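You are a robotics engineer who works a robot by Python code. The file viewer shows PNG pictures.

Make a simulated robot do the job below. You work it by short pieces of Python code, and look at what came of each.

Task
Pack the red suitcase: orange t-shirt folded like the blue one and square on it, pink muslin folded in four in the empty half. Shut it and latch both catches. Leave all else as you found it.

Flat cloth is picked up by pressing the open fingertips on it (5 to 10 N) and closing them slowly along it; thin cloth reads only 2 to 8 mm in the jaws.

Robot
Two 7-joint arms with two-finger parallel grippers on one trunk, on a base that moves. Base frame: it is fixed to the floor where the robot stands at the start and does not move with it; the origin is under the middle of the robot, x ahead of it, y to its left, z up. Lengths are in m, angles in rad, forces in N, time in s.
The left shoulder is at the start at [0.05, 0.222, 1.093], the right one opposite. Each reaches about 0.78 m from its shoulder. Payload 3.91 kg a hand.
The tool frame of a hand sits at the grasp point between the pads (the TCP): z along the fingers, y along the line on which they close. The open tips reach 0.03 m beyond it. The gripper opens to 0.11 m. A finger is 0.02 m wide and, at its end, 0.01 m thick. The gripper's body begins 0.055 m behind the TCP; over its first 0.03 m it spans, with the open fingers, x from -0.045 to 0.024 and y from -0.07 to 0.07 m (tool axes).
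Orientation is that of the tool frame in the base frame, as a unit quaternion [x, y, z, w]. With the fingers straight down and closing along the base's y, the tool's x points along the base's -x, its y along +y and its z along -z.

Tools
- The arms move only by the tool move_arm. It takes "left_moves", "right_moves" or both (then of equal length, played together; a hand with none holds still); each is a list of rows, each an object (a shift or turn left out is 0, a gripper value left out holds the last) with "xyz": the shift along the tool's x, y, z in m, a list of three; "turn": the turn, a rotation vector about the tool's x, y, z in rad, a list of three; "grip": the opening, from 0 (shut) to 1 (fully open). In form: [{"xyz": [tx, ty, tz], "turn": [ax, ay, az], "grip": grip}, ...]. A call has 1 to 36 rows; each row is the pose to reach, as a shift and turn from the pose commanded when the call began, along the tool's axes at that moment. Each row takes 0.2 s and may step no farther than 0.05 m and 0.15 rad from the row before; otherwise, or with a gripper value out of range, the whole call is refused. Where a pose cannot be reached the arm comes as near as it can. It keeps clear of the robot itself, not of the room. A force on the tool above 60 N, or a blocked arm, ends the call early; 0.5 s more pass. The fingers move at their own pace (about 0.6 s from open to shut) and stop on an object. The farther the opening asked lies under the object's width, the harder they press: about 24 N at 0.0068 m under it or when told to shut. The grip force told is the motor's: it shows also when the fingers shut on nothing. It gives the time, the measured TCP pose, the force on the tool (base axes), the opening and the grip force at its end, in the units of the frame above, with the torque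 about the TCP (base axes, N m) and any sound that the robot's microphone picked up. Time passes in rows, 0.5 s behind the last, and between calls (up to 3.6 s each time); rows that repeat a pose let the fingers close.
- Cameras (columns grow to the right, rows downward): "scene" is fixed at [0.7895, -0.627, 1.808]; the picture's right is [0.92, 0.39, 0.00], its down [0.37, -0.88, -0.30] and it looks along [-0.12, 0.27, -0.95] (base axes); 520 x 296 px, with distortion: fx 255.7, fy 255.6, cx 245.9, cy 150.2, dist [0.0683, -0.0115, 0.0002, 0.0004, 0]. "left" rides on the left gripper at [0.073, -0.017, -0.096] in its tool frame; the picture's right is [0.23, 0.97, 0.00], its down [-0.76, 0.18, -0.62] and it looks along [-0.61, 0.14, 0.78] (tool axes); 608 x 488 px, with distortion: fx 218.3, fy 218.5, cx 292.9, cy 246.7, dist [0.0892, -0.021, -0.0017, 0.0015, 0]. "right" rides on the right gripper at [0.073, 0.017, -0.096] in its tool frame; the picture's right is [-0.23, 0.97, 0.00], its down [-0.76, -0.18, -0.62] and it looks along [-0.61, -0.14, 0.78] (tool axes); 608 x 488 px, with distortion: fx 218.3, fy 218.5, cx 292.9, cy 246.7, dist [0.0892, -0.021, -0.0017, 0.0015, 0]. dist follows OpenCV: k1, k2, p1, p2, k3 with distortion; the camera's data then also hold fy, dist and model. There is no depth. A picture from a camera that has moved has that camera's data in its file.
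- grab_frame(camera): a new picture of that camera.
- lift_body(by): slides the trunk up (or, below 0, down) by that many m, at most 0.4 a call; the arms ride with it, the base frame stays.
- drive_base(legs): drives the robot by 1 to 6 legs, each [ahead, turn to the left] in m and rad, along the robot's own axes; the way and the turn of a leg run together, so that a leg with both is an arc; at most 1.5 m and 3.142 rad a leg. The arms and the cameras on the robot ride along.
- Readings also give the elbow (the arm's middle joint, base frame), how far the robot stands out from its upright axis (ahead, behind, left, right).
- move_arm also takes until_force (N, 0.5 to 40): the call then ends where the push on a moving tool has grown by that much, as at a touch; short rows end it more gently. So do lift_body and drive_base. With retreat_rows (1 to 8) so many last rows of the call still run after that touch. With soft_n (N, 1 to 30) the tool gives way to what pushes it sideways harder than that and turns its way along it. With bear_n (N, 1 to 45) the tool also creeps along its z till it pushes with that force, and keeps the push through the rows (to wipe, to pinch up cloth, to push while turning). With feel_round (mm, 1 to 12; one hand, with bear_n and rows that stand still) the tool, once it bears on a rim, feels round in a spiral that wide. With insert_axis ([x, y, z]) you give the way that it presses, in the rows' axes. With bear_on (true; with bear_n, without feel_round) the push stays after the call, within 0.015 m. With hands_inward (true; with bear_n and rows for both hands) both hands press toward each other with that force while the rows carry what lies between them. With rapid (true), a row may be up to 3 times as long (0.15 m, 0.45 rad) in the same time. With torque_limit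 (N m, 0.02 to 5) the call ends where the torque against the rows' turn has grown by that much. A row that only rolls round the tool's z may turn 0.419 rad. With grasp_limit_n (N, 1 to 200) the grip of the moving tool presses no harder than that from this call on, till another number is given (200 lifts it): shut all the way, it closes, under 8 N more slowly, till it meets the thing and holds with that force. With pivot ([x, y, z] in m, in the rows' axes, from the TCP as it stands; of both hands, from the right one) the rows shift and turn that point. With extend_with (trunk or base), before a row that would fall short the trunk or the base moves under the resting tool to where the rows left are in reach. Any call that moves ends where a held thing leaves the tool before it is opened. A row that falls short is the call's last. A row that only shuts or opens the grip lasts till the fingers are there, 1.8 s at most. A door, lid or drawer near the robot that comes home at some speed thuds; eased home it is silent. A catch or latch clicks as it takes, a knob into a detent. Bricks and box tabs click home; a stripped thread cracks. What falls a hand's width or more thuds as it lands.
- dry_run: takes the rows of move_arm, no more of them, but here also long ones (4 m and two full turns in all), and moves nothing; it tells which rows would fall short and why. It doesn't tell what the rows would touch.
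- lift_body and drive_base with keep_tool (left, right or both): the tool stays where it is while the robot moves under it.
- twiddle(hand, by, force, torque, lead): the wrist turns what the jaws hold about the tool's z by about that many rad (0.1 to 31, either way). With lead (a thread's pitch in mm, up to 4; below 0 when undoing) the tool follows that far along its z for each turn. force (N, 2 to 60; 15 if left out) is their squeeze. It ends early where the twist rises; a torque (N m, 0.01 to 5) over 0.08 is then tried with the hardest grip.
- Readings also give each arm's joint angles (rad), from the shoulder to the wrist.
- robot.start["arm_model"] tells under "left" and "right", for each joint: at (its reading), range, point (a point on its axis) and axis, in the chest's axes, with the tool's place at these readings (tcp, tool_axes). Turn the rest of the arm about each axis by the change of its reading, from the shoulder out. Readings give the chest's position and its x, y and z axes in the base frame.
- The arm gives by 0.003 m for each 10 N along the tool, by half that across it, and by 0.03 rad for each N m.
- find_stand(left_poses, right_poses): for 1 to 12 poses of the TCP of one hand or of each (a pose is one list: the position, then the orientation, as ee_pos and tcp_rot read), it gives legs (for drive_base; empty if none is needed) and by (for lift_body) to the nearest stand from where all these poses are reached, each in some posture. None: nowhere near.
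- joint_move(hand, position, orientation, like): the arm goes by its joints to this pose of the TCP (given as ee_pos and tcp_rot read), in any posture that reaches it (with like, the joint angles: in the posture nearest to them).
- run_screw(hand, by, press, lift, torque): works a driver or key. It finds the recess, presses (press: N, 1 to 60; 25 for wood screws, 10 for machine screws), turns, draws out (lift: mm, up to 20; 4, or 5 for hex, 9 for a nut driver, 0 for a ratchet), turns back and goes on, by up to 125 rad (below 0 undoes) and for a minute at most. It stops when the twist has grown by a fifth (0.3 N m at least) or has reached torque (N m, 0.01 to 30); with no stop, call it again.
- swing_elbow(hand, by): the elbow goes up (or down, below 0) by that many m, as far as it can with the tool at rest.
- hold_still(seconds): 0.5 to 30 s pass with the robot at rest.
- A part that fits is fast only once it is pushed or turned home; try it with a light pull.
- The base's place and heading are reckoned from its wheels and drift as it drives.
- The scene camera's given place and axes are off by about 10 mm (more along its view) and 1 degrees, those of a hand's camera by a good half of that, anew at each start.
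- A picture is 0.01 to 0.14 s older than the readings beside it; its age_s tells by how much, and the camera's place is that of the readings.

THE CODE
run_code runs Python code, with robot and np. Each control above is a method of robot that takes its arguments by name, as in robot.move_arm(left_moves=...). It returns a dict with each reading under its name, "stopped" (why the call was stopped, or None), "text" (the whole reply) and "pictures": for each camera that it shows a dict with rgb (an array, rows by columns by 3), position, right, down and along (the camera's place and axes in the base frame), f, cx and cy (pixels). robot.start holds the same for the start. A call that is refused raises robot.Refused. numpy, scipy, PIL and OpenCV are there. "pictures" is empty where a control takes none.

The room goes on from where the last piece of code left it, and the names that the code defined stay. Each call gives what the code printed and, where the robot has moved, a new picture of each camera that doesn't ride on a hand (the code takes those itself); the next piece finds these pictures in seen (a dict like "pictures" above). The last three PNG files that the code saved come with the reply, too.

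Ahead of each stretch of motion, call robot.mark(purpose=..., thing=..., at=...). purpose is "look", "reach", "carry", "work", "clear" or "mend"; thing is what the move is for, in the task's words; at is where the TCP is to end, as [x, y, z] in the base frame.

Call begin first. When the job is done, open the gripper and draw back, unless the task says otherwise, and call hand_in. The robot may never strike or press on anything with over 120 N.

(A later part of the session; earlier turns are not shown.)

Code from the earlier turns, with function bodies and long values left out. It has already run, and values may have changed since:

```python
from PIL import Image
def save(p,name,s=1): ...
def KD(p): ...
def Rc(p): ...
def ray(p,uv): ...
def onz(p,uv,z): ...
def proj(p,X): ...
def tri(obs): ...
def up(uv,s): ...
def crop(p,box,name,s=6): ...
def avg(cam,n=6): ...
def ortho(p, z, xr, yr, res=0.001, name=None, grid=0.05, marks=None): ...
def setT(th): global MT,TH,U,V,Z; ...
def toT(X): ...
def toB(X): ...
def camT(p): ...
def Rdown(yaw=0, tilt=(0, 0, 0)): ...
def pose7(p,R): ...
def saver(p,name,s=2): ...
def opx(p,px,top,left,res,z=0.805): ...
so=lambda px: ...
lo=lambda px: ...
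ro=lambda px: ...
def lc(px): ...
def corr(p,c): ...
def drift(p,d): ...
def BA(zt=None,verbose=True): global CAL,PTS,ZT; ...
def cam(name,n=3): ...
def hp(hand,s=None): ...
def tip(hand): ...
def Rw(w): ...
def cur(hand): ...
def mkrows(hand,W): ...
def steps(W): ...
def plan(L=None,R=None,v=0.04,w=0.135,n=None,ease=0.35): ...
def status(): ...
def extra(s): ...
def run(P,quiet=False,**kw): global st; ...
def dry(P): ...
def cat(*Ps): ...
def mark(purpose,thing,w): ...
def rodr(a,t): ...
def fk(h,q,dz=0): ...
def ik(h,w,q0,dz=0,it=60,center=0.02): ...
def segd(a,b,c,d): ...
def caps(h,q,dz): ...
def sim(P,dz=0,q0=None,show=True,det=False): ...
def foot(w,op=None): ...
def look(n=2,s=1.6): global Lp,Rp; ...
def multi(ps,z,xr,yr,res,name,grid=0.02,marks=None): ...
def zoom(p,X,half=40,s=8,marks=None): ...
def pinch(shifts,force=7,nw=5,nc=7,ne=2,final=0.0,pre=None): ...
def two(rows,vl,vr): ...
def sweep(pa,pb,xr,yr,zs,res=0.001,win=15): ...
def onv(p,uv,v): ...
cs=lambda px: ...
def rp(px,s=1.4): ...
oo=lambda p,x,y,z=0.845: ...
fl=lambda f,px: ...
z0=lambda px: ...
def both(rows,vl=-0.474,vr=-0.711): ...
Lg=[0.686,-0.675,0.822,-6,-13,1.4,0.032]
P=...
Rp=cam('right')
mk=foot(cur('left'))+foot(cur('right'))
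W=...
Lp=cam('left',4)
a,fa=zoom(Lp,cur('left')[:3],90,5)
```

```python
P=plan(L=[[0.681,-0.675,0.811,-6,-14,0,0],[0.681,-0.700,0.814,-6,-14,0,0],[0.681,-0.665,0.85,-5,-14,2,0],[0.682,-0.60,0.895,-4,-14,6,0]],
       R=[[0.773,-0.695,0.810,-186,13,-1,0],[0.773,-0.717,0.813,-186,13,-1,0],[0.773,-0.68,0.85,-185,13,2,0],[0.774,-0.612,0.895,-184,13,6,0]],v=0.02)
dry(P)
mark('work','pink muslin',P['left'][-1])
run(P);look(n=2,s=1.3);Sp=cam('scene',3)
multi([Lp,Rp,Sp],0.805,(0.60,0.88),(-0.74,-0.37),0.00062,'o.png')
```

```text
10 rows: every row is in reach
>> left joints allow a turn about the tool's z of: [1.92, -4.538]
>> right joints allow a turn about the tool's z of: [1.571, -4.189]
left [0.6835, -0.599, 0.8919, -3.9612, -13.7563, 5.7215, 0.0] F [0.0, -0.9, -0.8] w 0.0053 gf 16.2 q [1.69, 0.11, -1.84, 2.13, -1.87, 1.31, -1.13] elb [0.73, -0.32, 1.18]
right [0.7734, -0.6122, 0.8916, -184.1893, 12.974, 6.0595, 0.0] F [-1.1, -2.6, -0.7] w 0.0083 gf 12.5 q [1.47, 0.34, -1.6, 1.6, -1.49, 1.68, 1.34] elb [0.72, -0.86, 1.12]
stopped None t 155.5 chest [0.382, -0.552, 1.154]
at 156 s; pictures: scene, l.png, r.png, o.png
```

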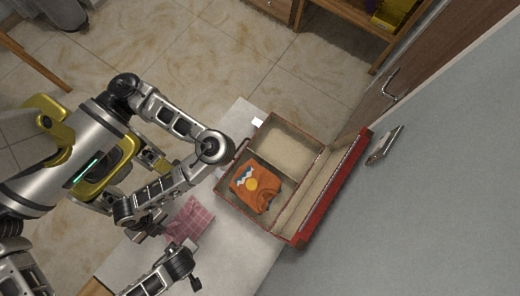

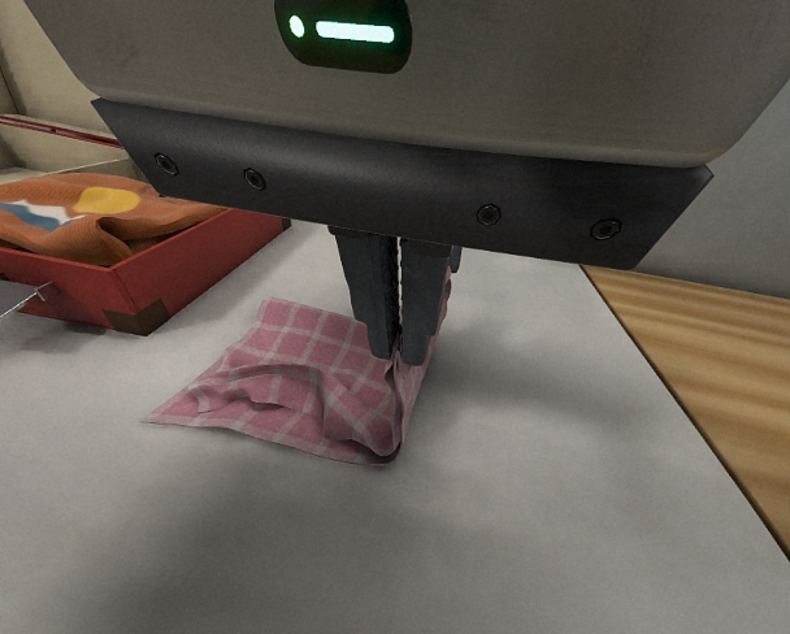

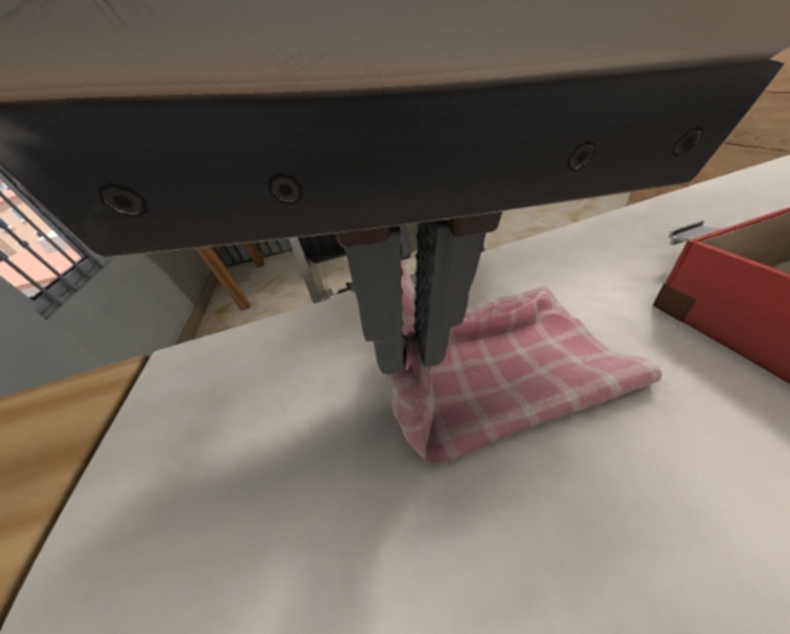

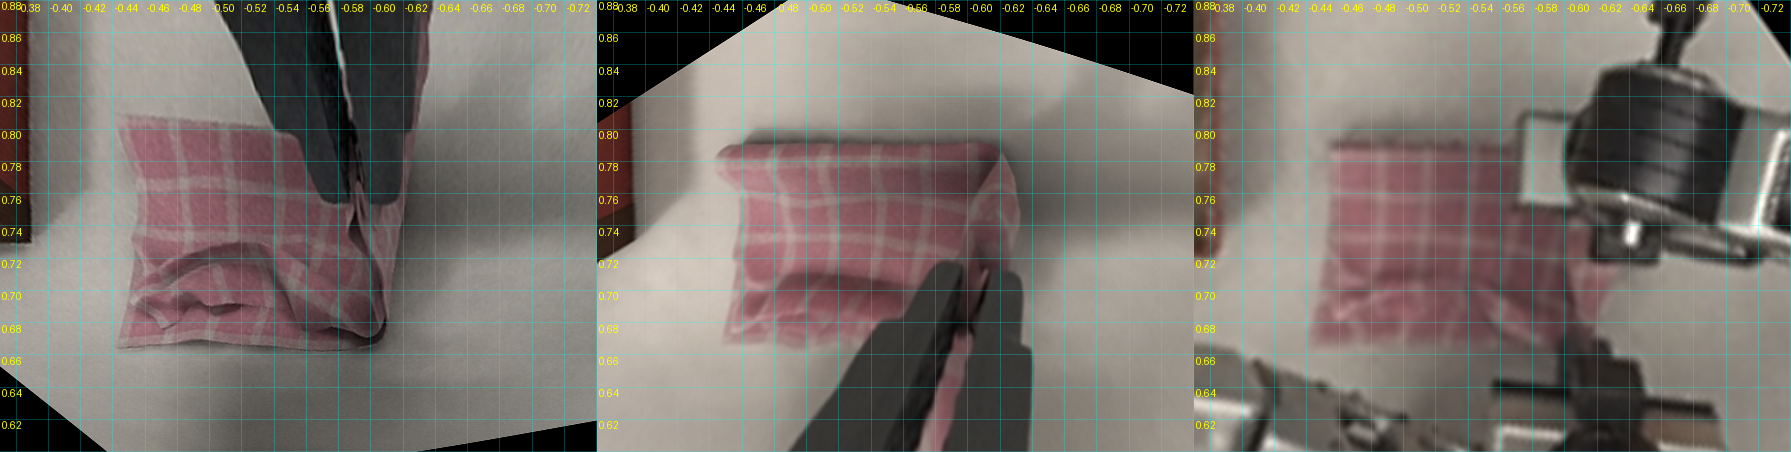

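```python
P=plan(L=[[0.682,-0.54,0.872,-4,-14,14,0],[0.680,-0.485,0.824,-4,-14,24,0]],R=[[0.774,-0.548,0.870,-184,13,9,0],[0.773,-0.491,0.821,-184,13,12,0]],v=0.02)
dry(P)
run(P);look(n=2,s=1.3);Sp=cam('scene',3)
multi([Lp,Rp,Sp],0.81,(0.60,0.86),(-0.66,-0.38),0.0005,'o.png')
```

```text
9 rows: every row is in reach
>> left joints allow a turn about the tool's z of: [2.269, -5.76]
>> right joints allow a turn about the tool's z of: [1.571, -4.189]
left [0.6793, -0.485, 0.8239, -3.8795, -14.0599, 23.8647, 0.0] F [0.5, -0.4, 0.0] w 0.0051 gf 16.1 q [1.49, 0.81, -2.13, 2.42, -2.49, 0.88, -1.28] elb [0.65, -0.13, 1.12]
right [0.7727, -0.4908, 0.821, -184.1477, 13.3121, 11.7565, 0.0] F [-1.1, 0.6, 0.3] w 0.0083 gf 12.3 q [1.35, -0.17, -1.7, 1.05, -1.56, 1.65, 1.31] elb [0.71, -0.71, 1.09]
stopped None t 157.9 chest [0.382, -0.552, 1.154]
at 158 s; pictures: scene, l.png, r.png, o.png
```

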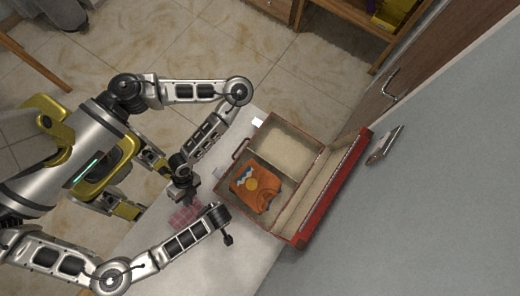

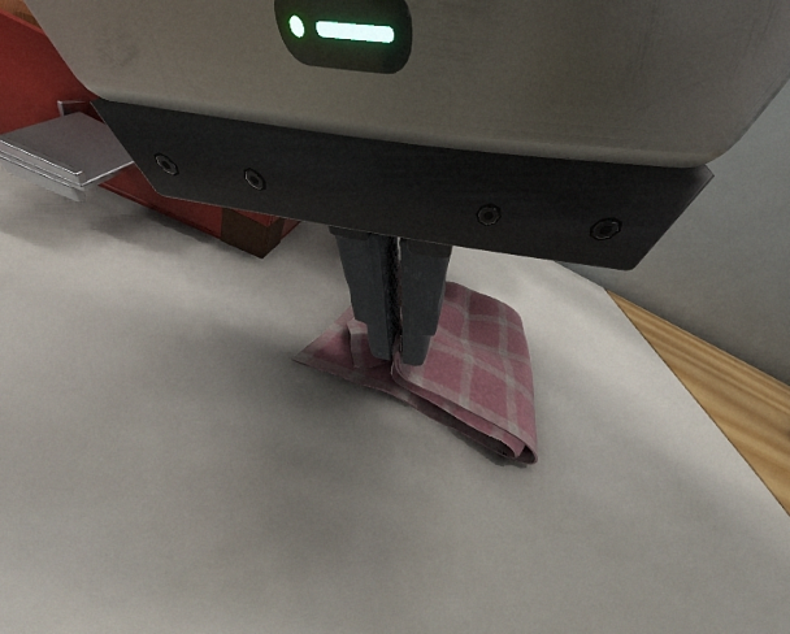

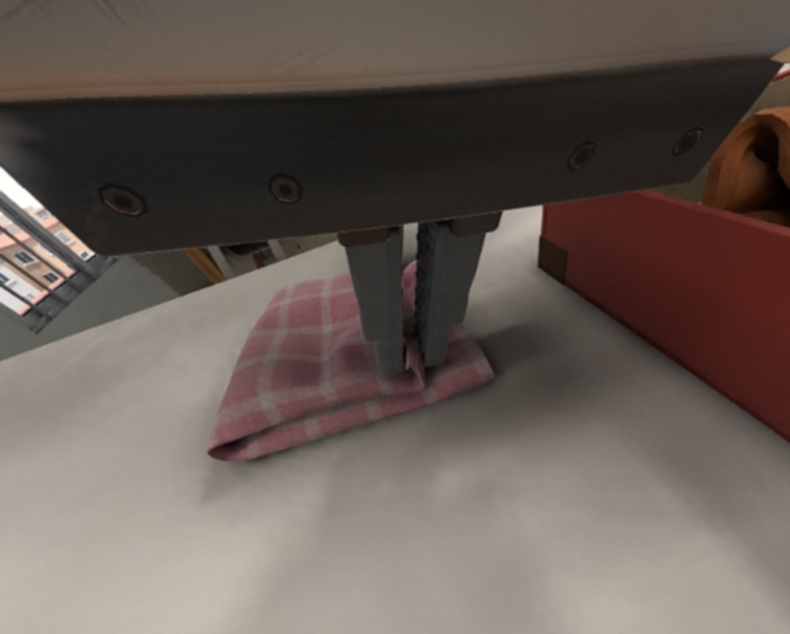

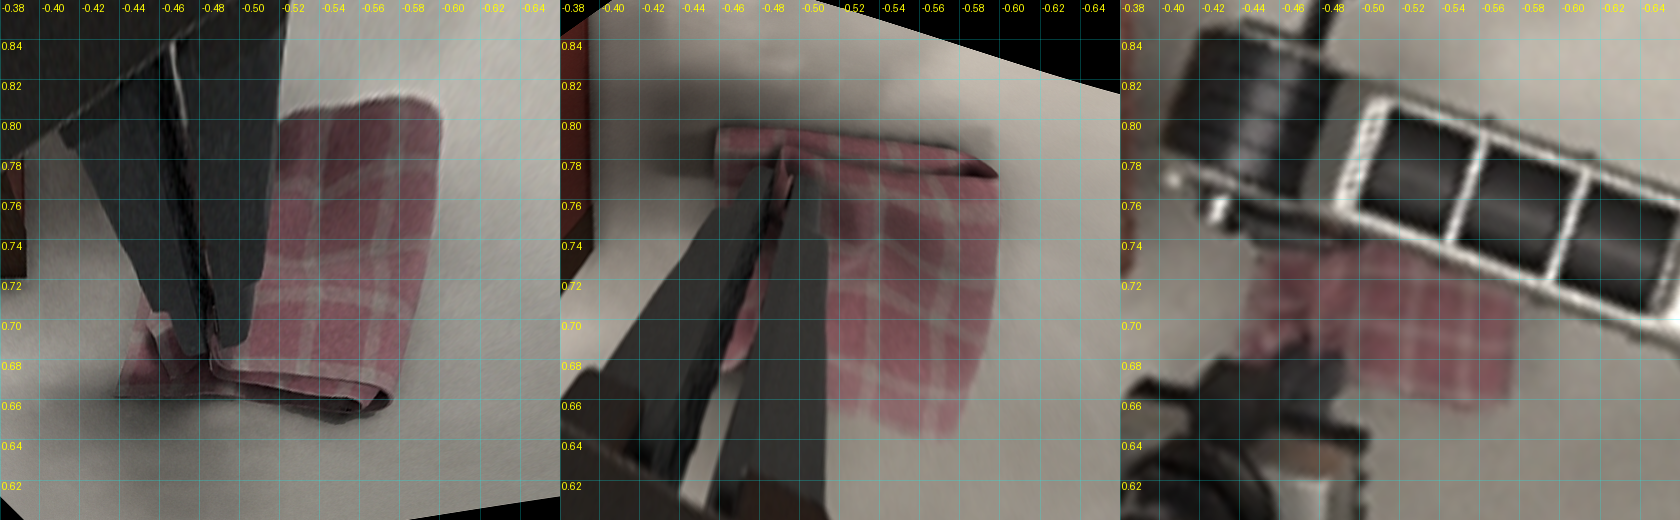

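```python
rows=[(0.001,0.818,1.0,0.0),(0.001,0.817,1.0,0.012),(0.0,0.8175,0.9,0.024),(0.006,0.816,0.7,0.024),(0.018,0.8135,0.45,0.024),(0.032,0.812,0.2,0.024),(0.044,0.812,0.0,0.022),(0.050,0.816,0.0,0.02),(0.050,0.836,-0.05,0.02),(0.042,0.866,-0.1,0.024),(0.025,0.895,-0.15,0.028),(0.01,0.91,-0.15,0.03)]
W={'left':np.array([[0.679-max(0,z-0.83)*0.1,-0.483+d,z+0.001,-4,-14,24*k if k>0 else 10*k,o] for d,z,k,o in rows]),'right':np.array([[0.774+max(0,z-0.83)*0.5,-0.491+d-max(0,z-0.83)*0.7,z,-184,13,12*k if k>0 else 60*k,o] for d,z,k,o in rows])}
print([np.max(steps(np.vstack([cur(h),W[h]])),axis=1) for h in W]);dry(W)
mark('clear','pink muslin',W['left'][-1])
run(W);look(n=3,s=1.3);Sp=cam('scene',3)
multi([Lp,Rp,Sp],0.81,(0.60,0.86),(-0.66,-0.38),0.0005,'o.png')
```

```text
[array([0.0339, 0.1045]), array([0.0505, 0.0522])]
12 rows: every row is in reach
Traceback (most recent call last):
  File "code73", line 6, in <module>
    run(W);look(n=3,s=1.3);Sp=cam('scene',3)
    ~~~^^^
  File "code9", line 63, in run
    st=robot.move_arm(**{h+'_moves':mkrows(h,W[i:i+36]) for h,W in P.items()},**kw)
Refused: row 11 steps farther than a row can; nothing moved
at 158 s; pictures: scene
```

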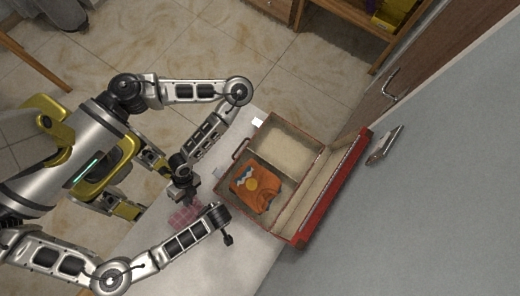

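```python
W['right']=np.array([[0.774+max(0,z-0.83)*0.4,-0.491+d-max(0,z-0.83)*0.5,z,-184,13,12*k if k>0 else 60*k,o] for d,z,k,o in rows])
print([np.max(steps(np.vstack([cur(h),W[h]])),axis=1) for h in W])
run(W);look(n=3,s=1.3);Sp=cam('scene',3)
multi([Lp,Rp,Sp],0.81,(0.60,0.86),(-0.66,-0.38),0.0005,'o.png')
```

```text
[array([0.0339, 0.1045]), array([0.0453, 0.0522])]
>> left joints allow a turn about the tool's z of: [1.92, -4.363]
>> right joints allow a turn about the tool's z of: [1.745, -4.189]
left [0.6714, -0.4733, 0.9111, -4.0753, -14.0424, -1.6682, 0.03] F [-0.1, -0.8, -1.8] w 0.0311 gf 0.1 q [1.81, 0.46, -1.9, 2.44, -1.82, 1.39, -1.2] elb [0.7, -0.22, 1.21]
right [0.806, -0.5208, 0.9109, -183.522, 12.6908, -8.7781, 0.03] F [-2.3, -0.3, -1.7] w 0.0283 gf 0.1 q [1.44, 0.18, -1.48, 1.37, -1.45, 1.56, 1.23] elb [0.72, -0.81, 1.12]
stopped None t 160.9 chest [0.382, -0.552, 1.153]
at 161 s; pictures: scene, l.png, r.png, o.png
```

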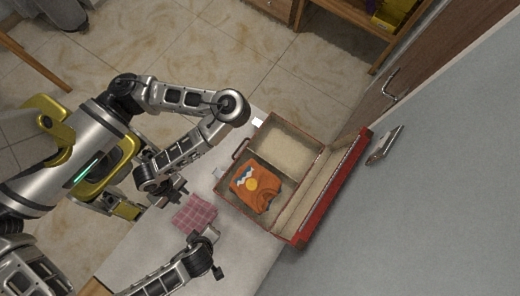

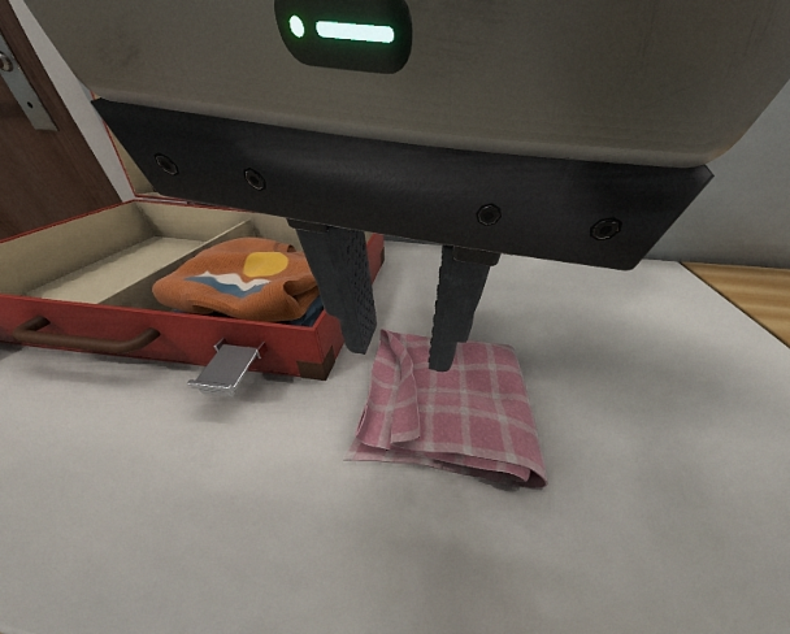

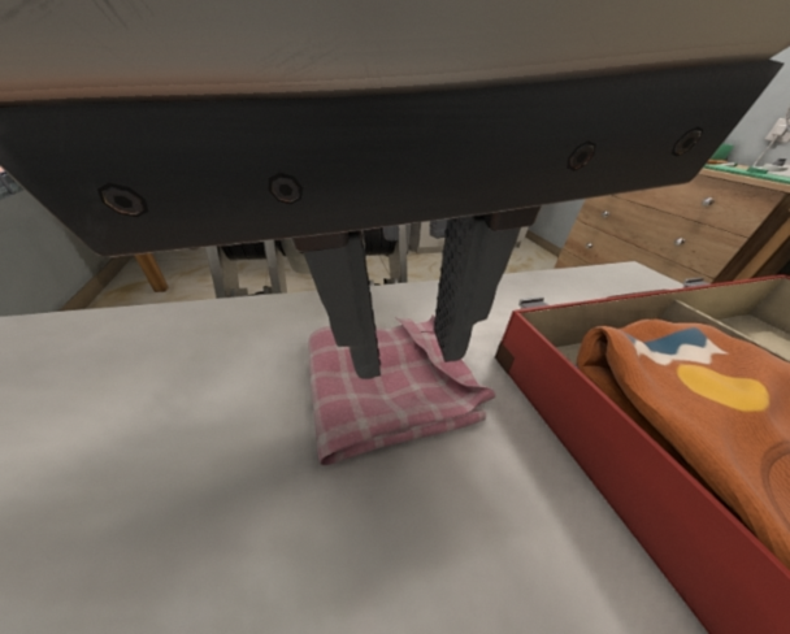

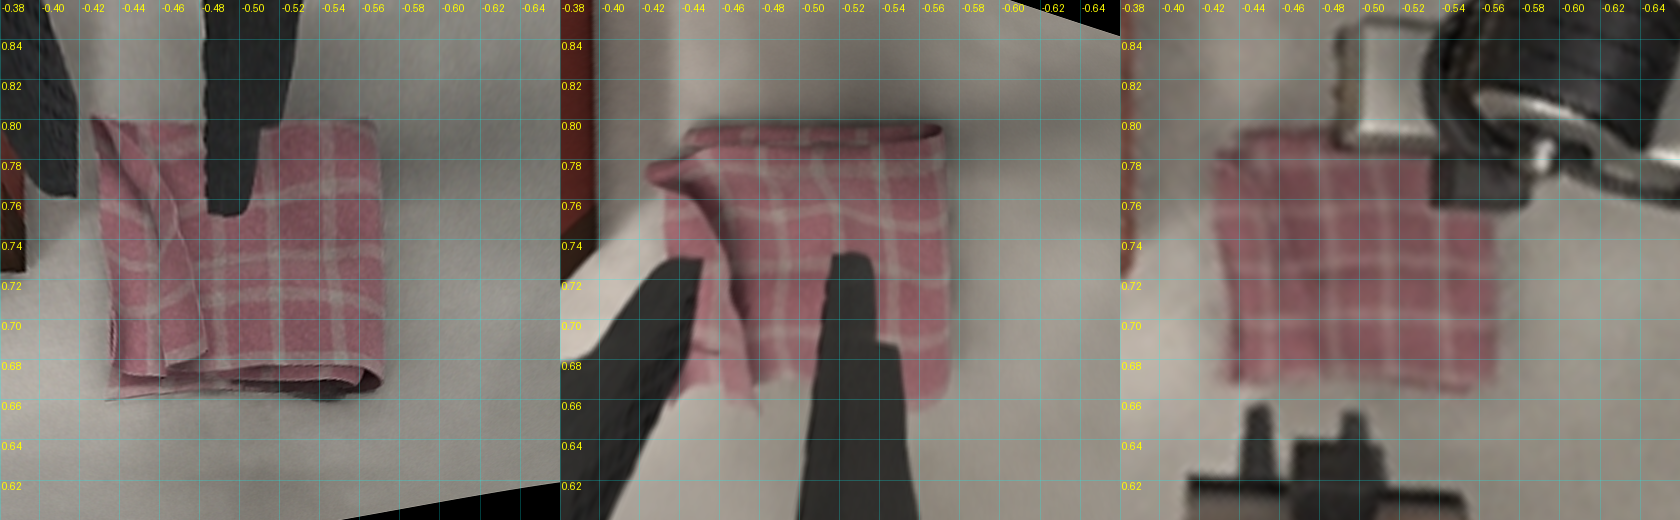

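```python
Lp=cam('left',8);Rp=cam('right',8)
a,fa=zoom(Lp,[0.71,-0.48,0.815],70,6);b,fb=zoom(Rp,[0.73,-0.48,0.815],70,6)
Image.fromarray(np.hstack([a[::-1,::-1],b[::-1,::-1]])).save('z.png');print(Lp['position'],Rp['position'])
```

```text
[ 0.5669 -0.491   1.0187] [ 0.8998 -0.5611  1.0111]
at 161 s; pictures: z.png
```

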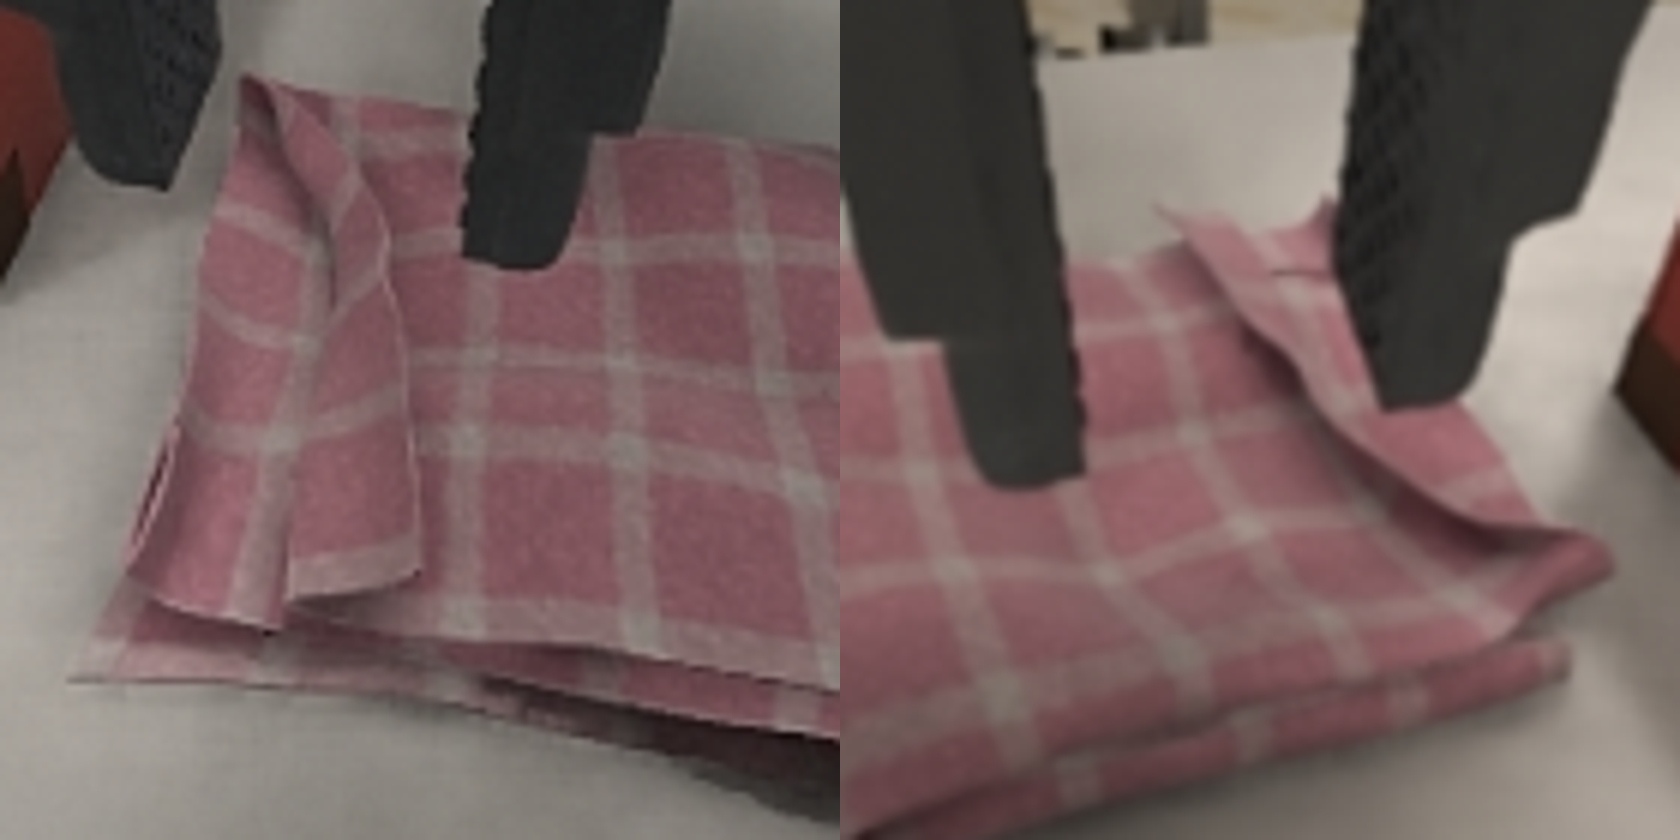

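```python
f8=lambda f,px:f((839-px[0],839-px[1]))
for n,p1,p2 in[('lip corner',(420,572),(317,205)),('8/near line2',(468,440),(330,325)),('7/line2',(625,447),(245,345)),('8/line3',(483,357),(350,433)),('8/line4',(488,240),(402,527)),('inner corner',(128,570),(490,197)),('far tip',(243,75),(775,555))]:
    print(n,tri([(Lp,f8(fa,p1)),(Rp,f8(fb,p2))]))
for z in(0.825,0.83,0.835):print(z,[onz(Lp,f8(fa,p),z)[:2].round(3).tolist() for p in((412,400),(388,250))],[onz(Rp,f8(fb,p),z)[:2].round(3).tolist() for p in((400,315),(490,420),(640,520))])
```

```text
lip corner (array([ 0.6747, -0.4854,  0.8276]), [array([-1.2, -0.5]), array([-0.8,  0.1])])
8/near line2 (array([ 0.7045, -0.4902,  0.8186]), [array([-0.9, -0.4]), array([-0.8,  0.1])])
7/line2 (array([ 0.7076, -0.5134,  0.8202]), [array([2.5, 0.9]), array([ 2.1, -0. ])])
8/line3 (array([ 0.7281, -0.4917,  0.8107]), [array([-1.2, -0.5]), array([-1.2,  0.2])])
8/line4 (array([ 0.7551, -0.4901,  0.8137]), [array([-0.9, -0.4]), array([-1.1,  0.2])])
inner corner (array([ 0.6714, -0.4402,  0.8211]), [array([-1.1, -0.6]), array([-0.8,  0.2])])
far tip (array([ 0.7841, -0.4313,  0.8253]), [array([-0.6, -0.4]), array([-0.9,  0.3])])
0.825 [[0.706, -0.479], [0.739, -0.47]] [[0.711, -0.478], [0.743, -0.471], [0.772, -0.453]]
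0.83 [[0.703, -0.479], [0.735, -0.471]] [[0.716, -0.481], [0.747, -0.473], [0.775, -0.456]]
0.835 [[0.699, -0.48], [0.73, -0.471]] [[0.721, -0.483], [0.752, -0.475], [0.779, -0.458]]
at 161 s; pictures: none, as the robot has not moved
```

```python
WL=np.array([[0.678,-0.490,0.885,-4,-12,-3,0.018],[0.685,-0.503,0.852,-4,-10,-4,0.006],[0.688,-0.505,0.828,-4,-8,-4,0.0],[0.688,-0.499,0.8215,-4,-8,-4,0],[0.688,-0.491,0.823,-4,-8,-4,0],[0.688,-0.482,0.829,-4,-8,-4,0],[0.688,-0.470,0.833,-4,-8,-4,0],[0.688,-0.458,0.830,-4,-8,-4,0],[0.688,-0.448,0.823,-4,-8,-4,0],[0.688,-0.440,0.818,-4,-8,-4,0],[0.688,-0.434,0.818,-4,-8,-4,0],[0.689,-0.433,0.832,-4,-8,-4,0],[0.694,-0.446,0.858,-3,-6,-4,0.01],[0.705,-0.48,0.876,-2,-4,-3,0.024],[0.718,-0.52,0.872,-1,-2,-2,0.036],[0.728,-0.55,0.856,0,0,-2,0.04],[0.729,-0.557,0.846,0,0,-2,0.04]])
WR=plan(R=[[0.85,-0.63,0.95,-160,6,-25,0.03],[0.86,-0.74,0.985,-125,0,-40,0.03]],n=len(WL))['right']
W={'left':WL,'right':WR};print(len(WR),[np.max(steps(np.vstack([cur(h),W[h]])),axis=1) for h in W]);sim(W);dry(W)
mark('mend','pink muslin',WL[10])
run(W);look(n=3,s=1.4);Sp=cam('scene',3)
multi([Lp,Rp,Sp],0.812,(0.60,0.86),(-0.66,-0.38),0.0005,'o.png',marks=foot(cur('left')))
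```

```text
17 [array([0.0421, 0.0426]), array([0.0205, 0.078 ])]
N 17 {'left': (0.0, 10), 'right': (0.0, 0)} gap 0.096 0 {'left': [1.52, 0.23, -1.81, 1.84, -1.69, 1.38, -1.5], 'right': [1.35, 0.98, -1.26, 1.57, -1.09, 1.33, -0.45]}
17 rows: every row is in reach
>> left joints allow a turn about the tool's z of: [1.396, -4.538]
>> right joints allow a turn about the tool's z of: [3.491, -2.618]
left [0.7287, -0.5573, 0.8461, -0.2363, 0.2454, -2.0486, 0.04] F [-0.6, -0.5, 1.0] w 0.0398 gf 0.0 q [1.62, 0.2, -1.91, 1.84, -1.61, 1.28, -1.5] elb [0.73, -0.29, 1.16]
right [0.8591, -0.7402, 0.9839, -125.2164, 0.1966, -40.1065, 0.03] F [-0.2, 1.7, -3.1] w 0.0283 gf 0.0 q [1.21, 0.95, -1.06, 1.57, -1.18, 1.41, -0.4] elb [0.61, -1.01, 1.1]
stopped None t 164.7 chest [0.382, -0.552, 1.152]
at 165 s; pictures: scene, l.png, r.png, o.png
```

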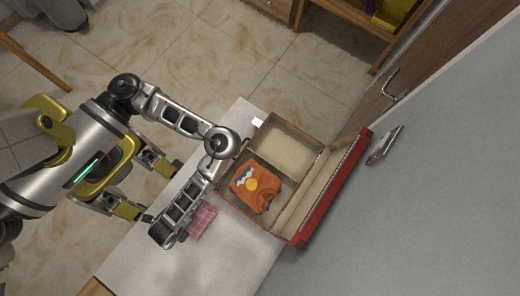

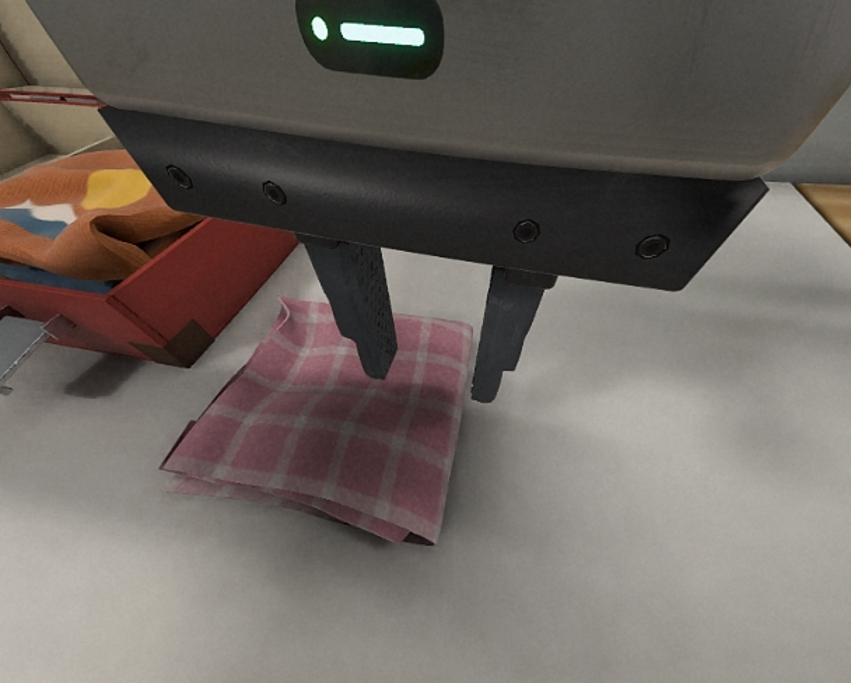

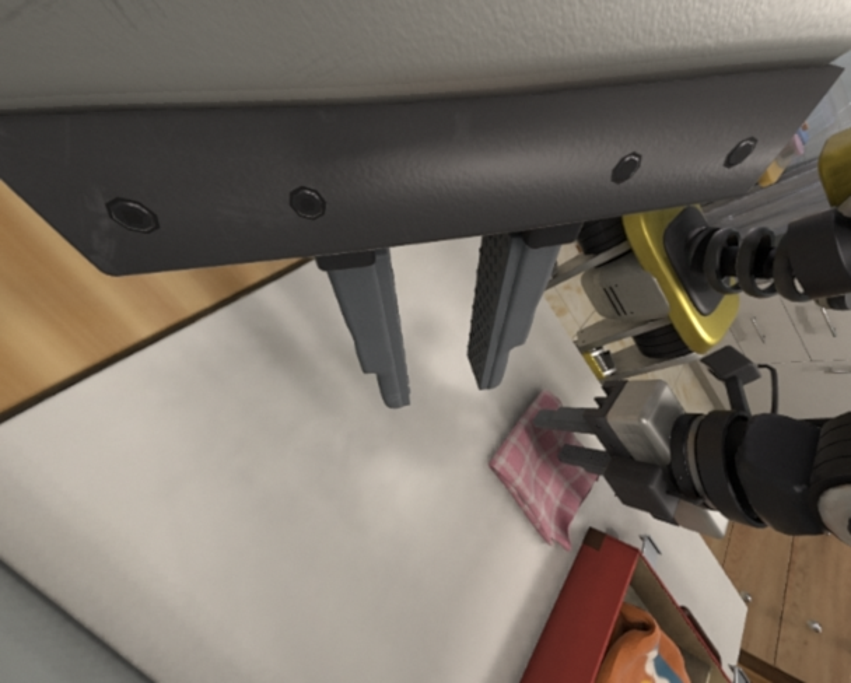

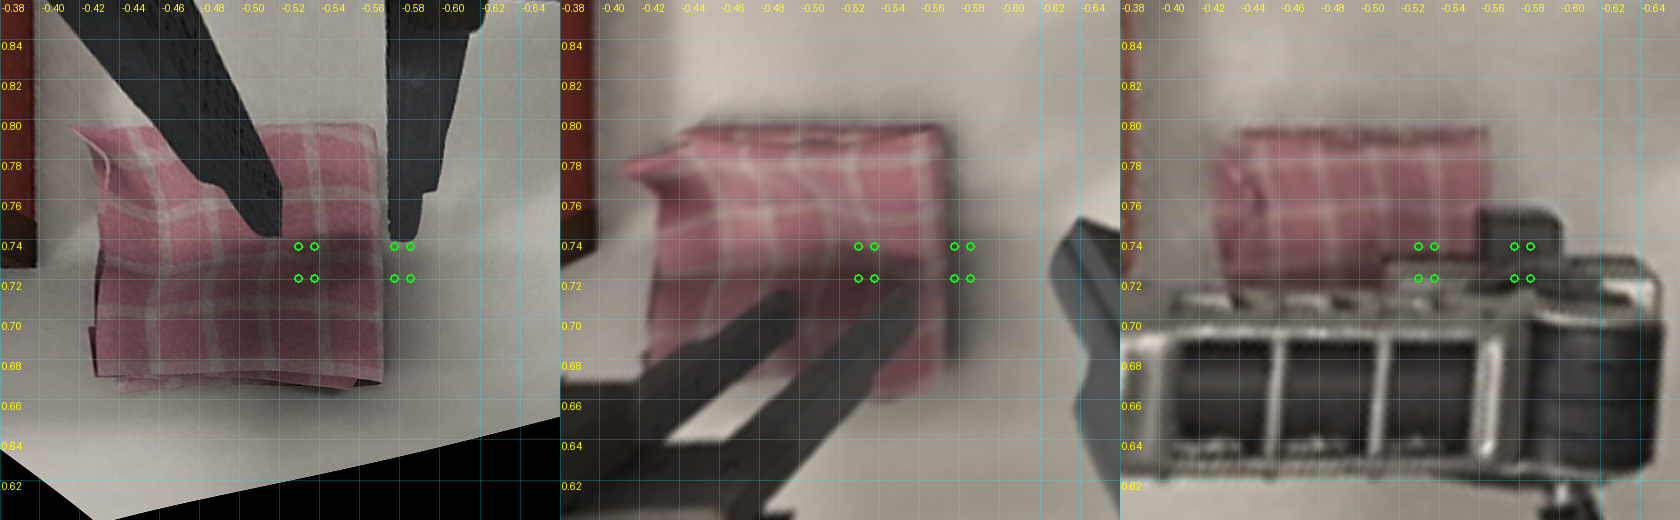

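```python
mark('reach','pink muslin',[0.731,-0.557,0.812,0,0,-3,0.037])
run(plan(L=[[0.731,-0.557,0.812,0,0,-3,0.037]],v=0.016),quiet=True)
mark('work','pink muslin',[0.731,-0.548,0.804,0,0,-3,0])
pinch({'left':(0.0,0.009)},force=7,nw=4,nc=8)
P=plan(L=[[0.731,-0.535,0.845,0,0,-2,0],[0.731,-0.515,0.895,0,0,0,0]],v=0.02)
mark('carry','pink muslin',[0.79,-0.095,0.825,90,-15,0,0])
run(P);look(s=1.4)
```

```text
>> left joints allow a turn about the tool's z of: [1.396, -4.538]
>> left joints allow a turn about the tool's z of: [1.396, -4.538]
left [0.7315, -0.5495, 0.8027, 0.4602, -0.239, -2.6864, 0.0] F [0.5, -3.2, 6.5] w 0.0085 gf 14.0 q [1.56, 0.19, -2.0, 1.79, -1.69, 1.21, -1.49] elb [0.73, -0.3, 1.14]
right [0.8589, -0.7404, 0.9838, -125.3733, 0.0758, -39.9946, 0.03] F [-0.3, -0.3, -2.3] w 0.0283 gf 0.0 q [1.21, 0.95, -1.06, 1.57, -1.19, 1.41, -0.4] elb [0.61, -1.01, 1.1]
stopped None t 168.8 chest [0.382, -0.552, 1.153]
>> left joints allow a turn about the tool's z of: [1.396, -4.538]
left [0.7307, -0.5132, 0.8922, -0.2363, 0.2276, 0.0273, 0.0] F [0.9, -0.7, -1.0] w 0.0044 gf 24.0 q [1.72, 0.4, -1.87, 2.0, -1.54, 1.29, -1.56] elb [0.71, -0.24, 1.19]
right [0.8592, -0.7403, 0.9837, -125.3733, 0.0758, -39.9946, 0.03] F [0.1, -0.5, -1.7] w 0.0283 gf 0.1 q [1.21, 0.95, -1.06, 1.57, -1.19, 1.41, -0.4] elb [0.61, -1.01, 1.1]
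stopped None t 170.4 chest [0.382, -0.552, 1.153]
at 171 s; pictures: scene, l.png, r.png
```

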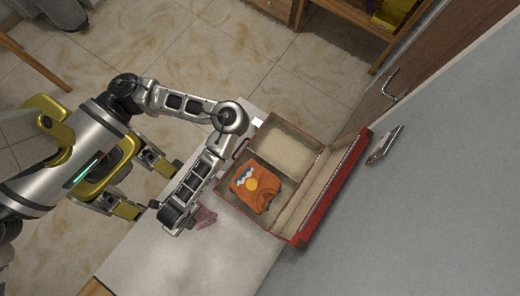

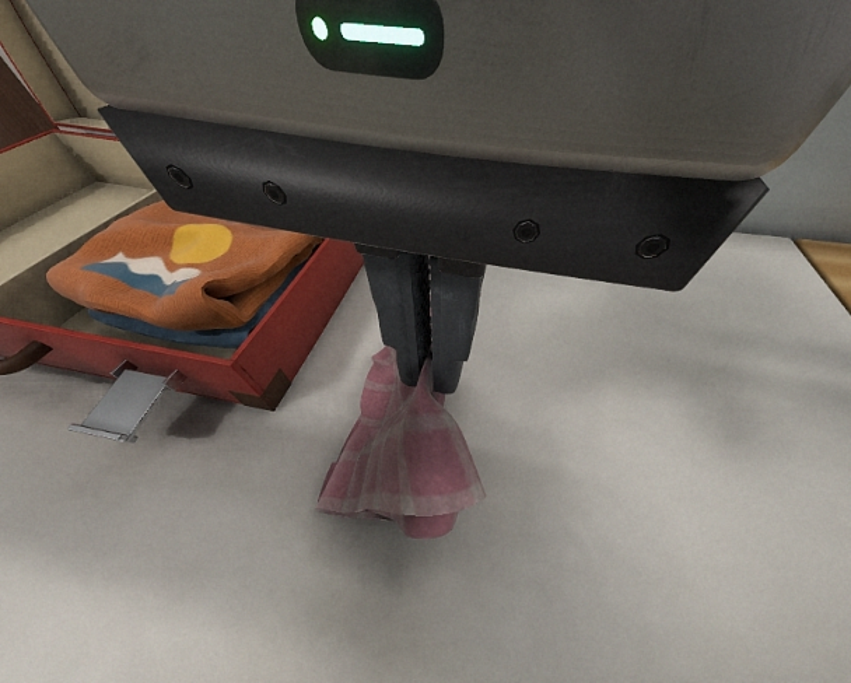

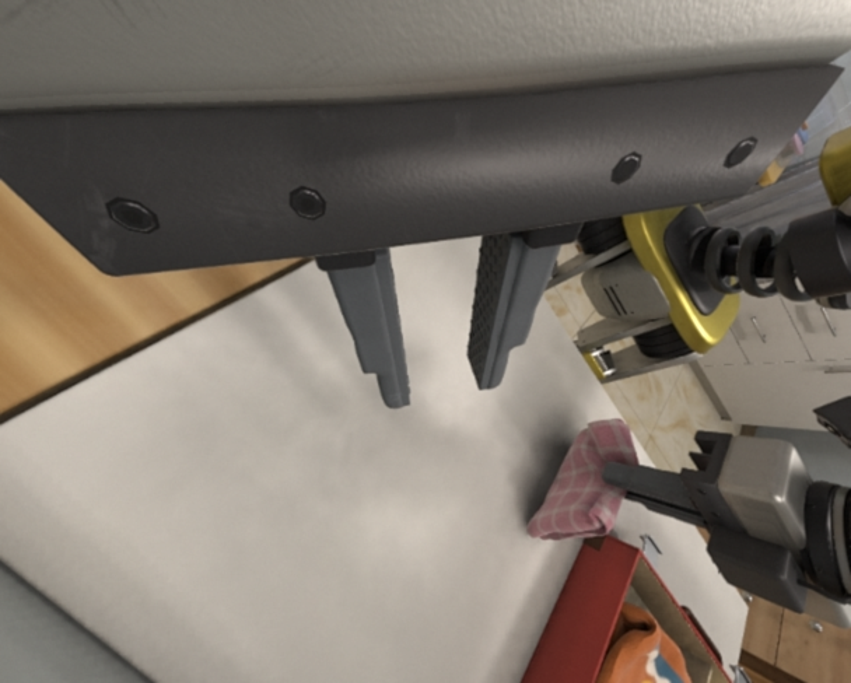

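```python
P=plan(L=[[0.745,-0.495,0.97,12,0,0,0],[0.79,-0.36,1.025,45,-4,0,0],[0.87,-0.17,1.02,80,-11,0,0],[0.925,-0.099,0.965,90,-16,0,0]],
       R=[[0.85,-0.72,0.99,-118,0,-47,0.03],[0.82,-0.65,1.0,-105,0,-60,0.03],[0.79,-0.55,1.0,-95,0,-70,0.03],[0.78,-0.50,1.0,-90,0,-72,0.03]],v=0.032)
sim(P);dry(P)
run(P);look(s=1.5)
```

```text
N 19 {'left': (0.0, 12), 'right': (0.0, 0)} gap 0.168 1 {'left': [1.71, 1.14, -1.69, 1.31, -1.57, 1.31, -1.39], 'right': [0.95, 0.69, -1.1, 1.93, -1.23, 0.7, -0.79]}
19 rows: every row is in reach
>> left joints allow a turn about the tool's z of: [1.571, -4.363]
>> right joints allow a turn about the tool's z of: [5.585, -2.269]
left [0.9249, -0.0989, 0.9652, 89.9545, -16.1926, -0.1659, 0.0] F [0.2, -0.4, -0.9] w 0.0044 gf 23.7 q [1.84, 1.13, -1.89, 1.32, -1.5, 1.25, -1.39] elb [0.58, -0.07, 1.18]
right [0.7802, -0.4997, 1.0, -89.6661, 0.0973, -72.1203, 0.03] F [-0.8, -3.2, -1.9] w 0.0283 gf 0.1 q [0.91, 0.67, -1.05, 1.93, -1.27, 0.74, -0.78] elb [0.63, -0.95, 1.01]
stopped None t 175.0 chest [0.382, -0.552, 1.153]
at 176 s; pictures: scene, l.png, r.png
```

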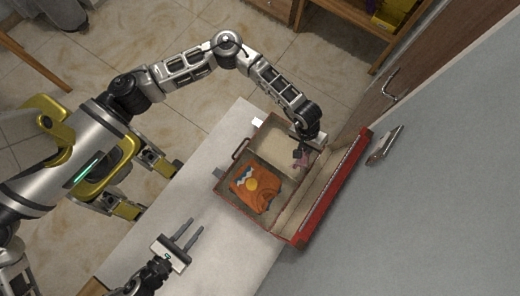

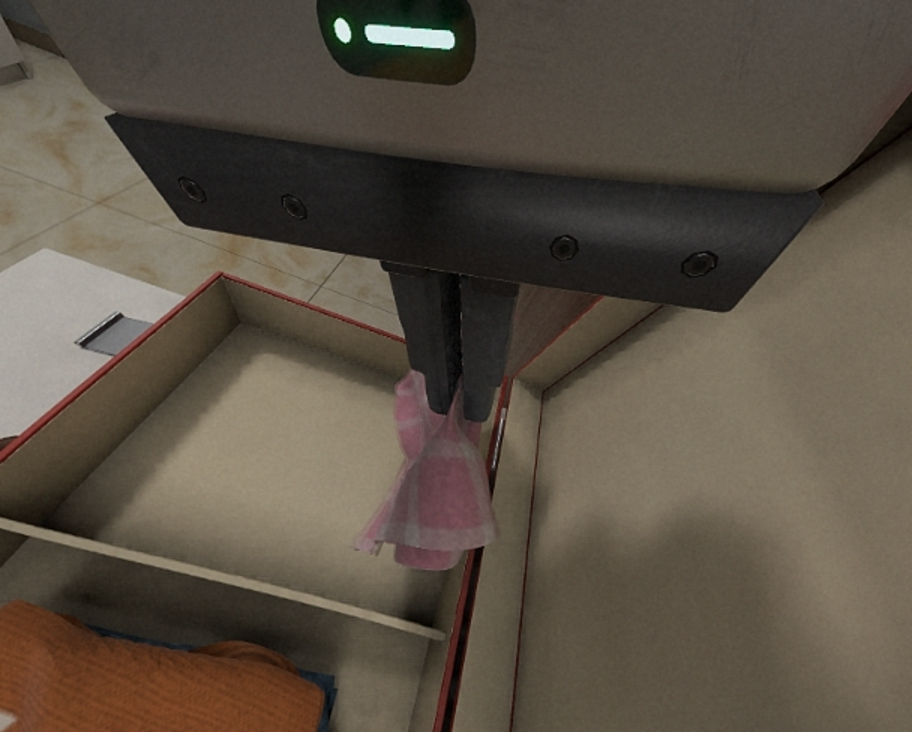

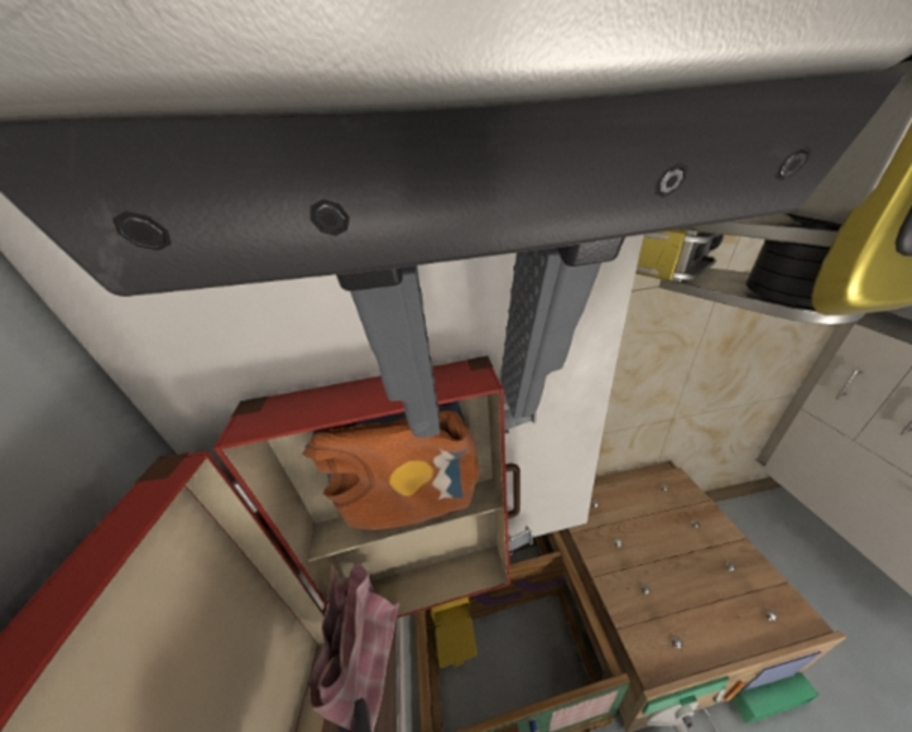

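```python
P=plan(L=[[0.94,-0.097,0.928,90,-18,0,0],[0.905,-0.097,0.908,90,-19,0,0],[0.86,-0.097,0.882,90,-20,0,0],[0.82,-0.097,0.848,90,-22,0,0],[0.799,-0.097,0.823,90,-24,0,0]],v=0.016)
sim(P);dry(P)
run(P);look(s=1.5);Sp=cam('scene',3)
multi([Lp,Rp,Sp],0.815,(0.70,1.02),(-0.24,0.04),0.0005,'o.png')
```

```text
N 16 {'left': (0.0, 15)} gap 0.289 11 {'left': [1.2, 1.57, -1.64, 1.86, -1.89, 0.76, -1.14]}
16 rows: every row is in reach
>> left joints allow a turn about the tool's z of: [1.745, -4.014]
left [0.7986, -0.0972, 0.8233, 90.1224, -23.7571, -0.0439, 0.0] F [0.4, -1.2, -1.1] w 0.0044 gf 24.4 q [1.64, 1.57, -2.07, 1.86, -1.89, 0.77, -1.14] elb [0.45, -0.03, 1.14]
right [0.7801, -0.4998, 1.0, -89.6661, 0.0973, -72.1203, 0.03] F [-0.8, -2.5, -1.9] w 0.0283 gf 0.1 q [0.92, 0.67, -1.05, 1.93, -1.27, 0.74, -0.78] elb [0.63, -0.95, 1.01]
stopped None t 179.5 chest [0.382, -0.552, 1.152]
at 180 s; pictures: scene, l.png, r.png, o.png
```

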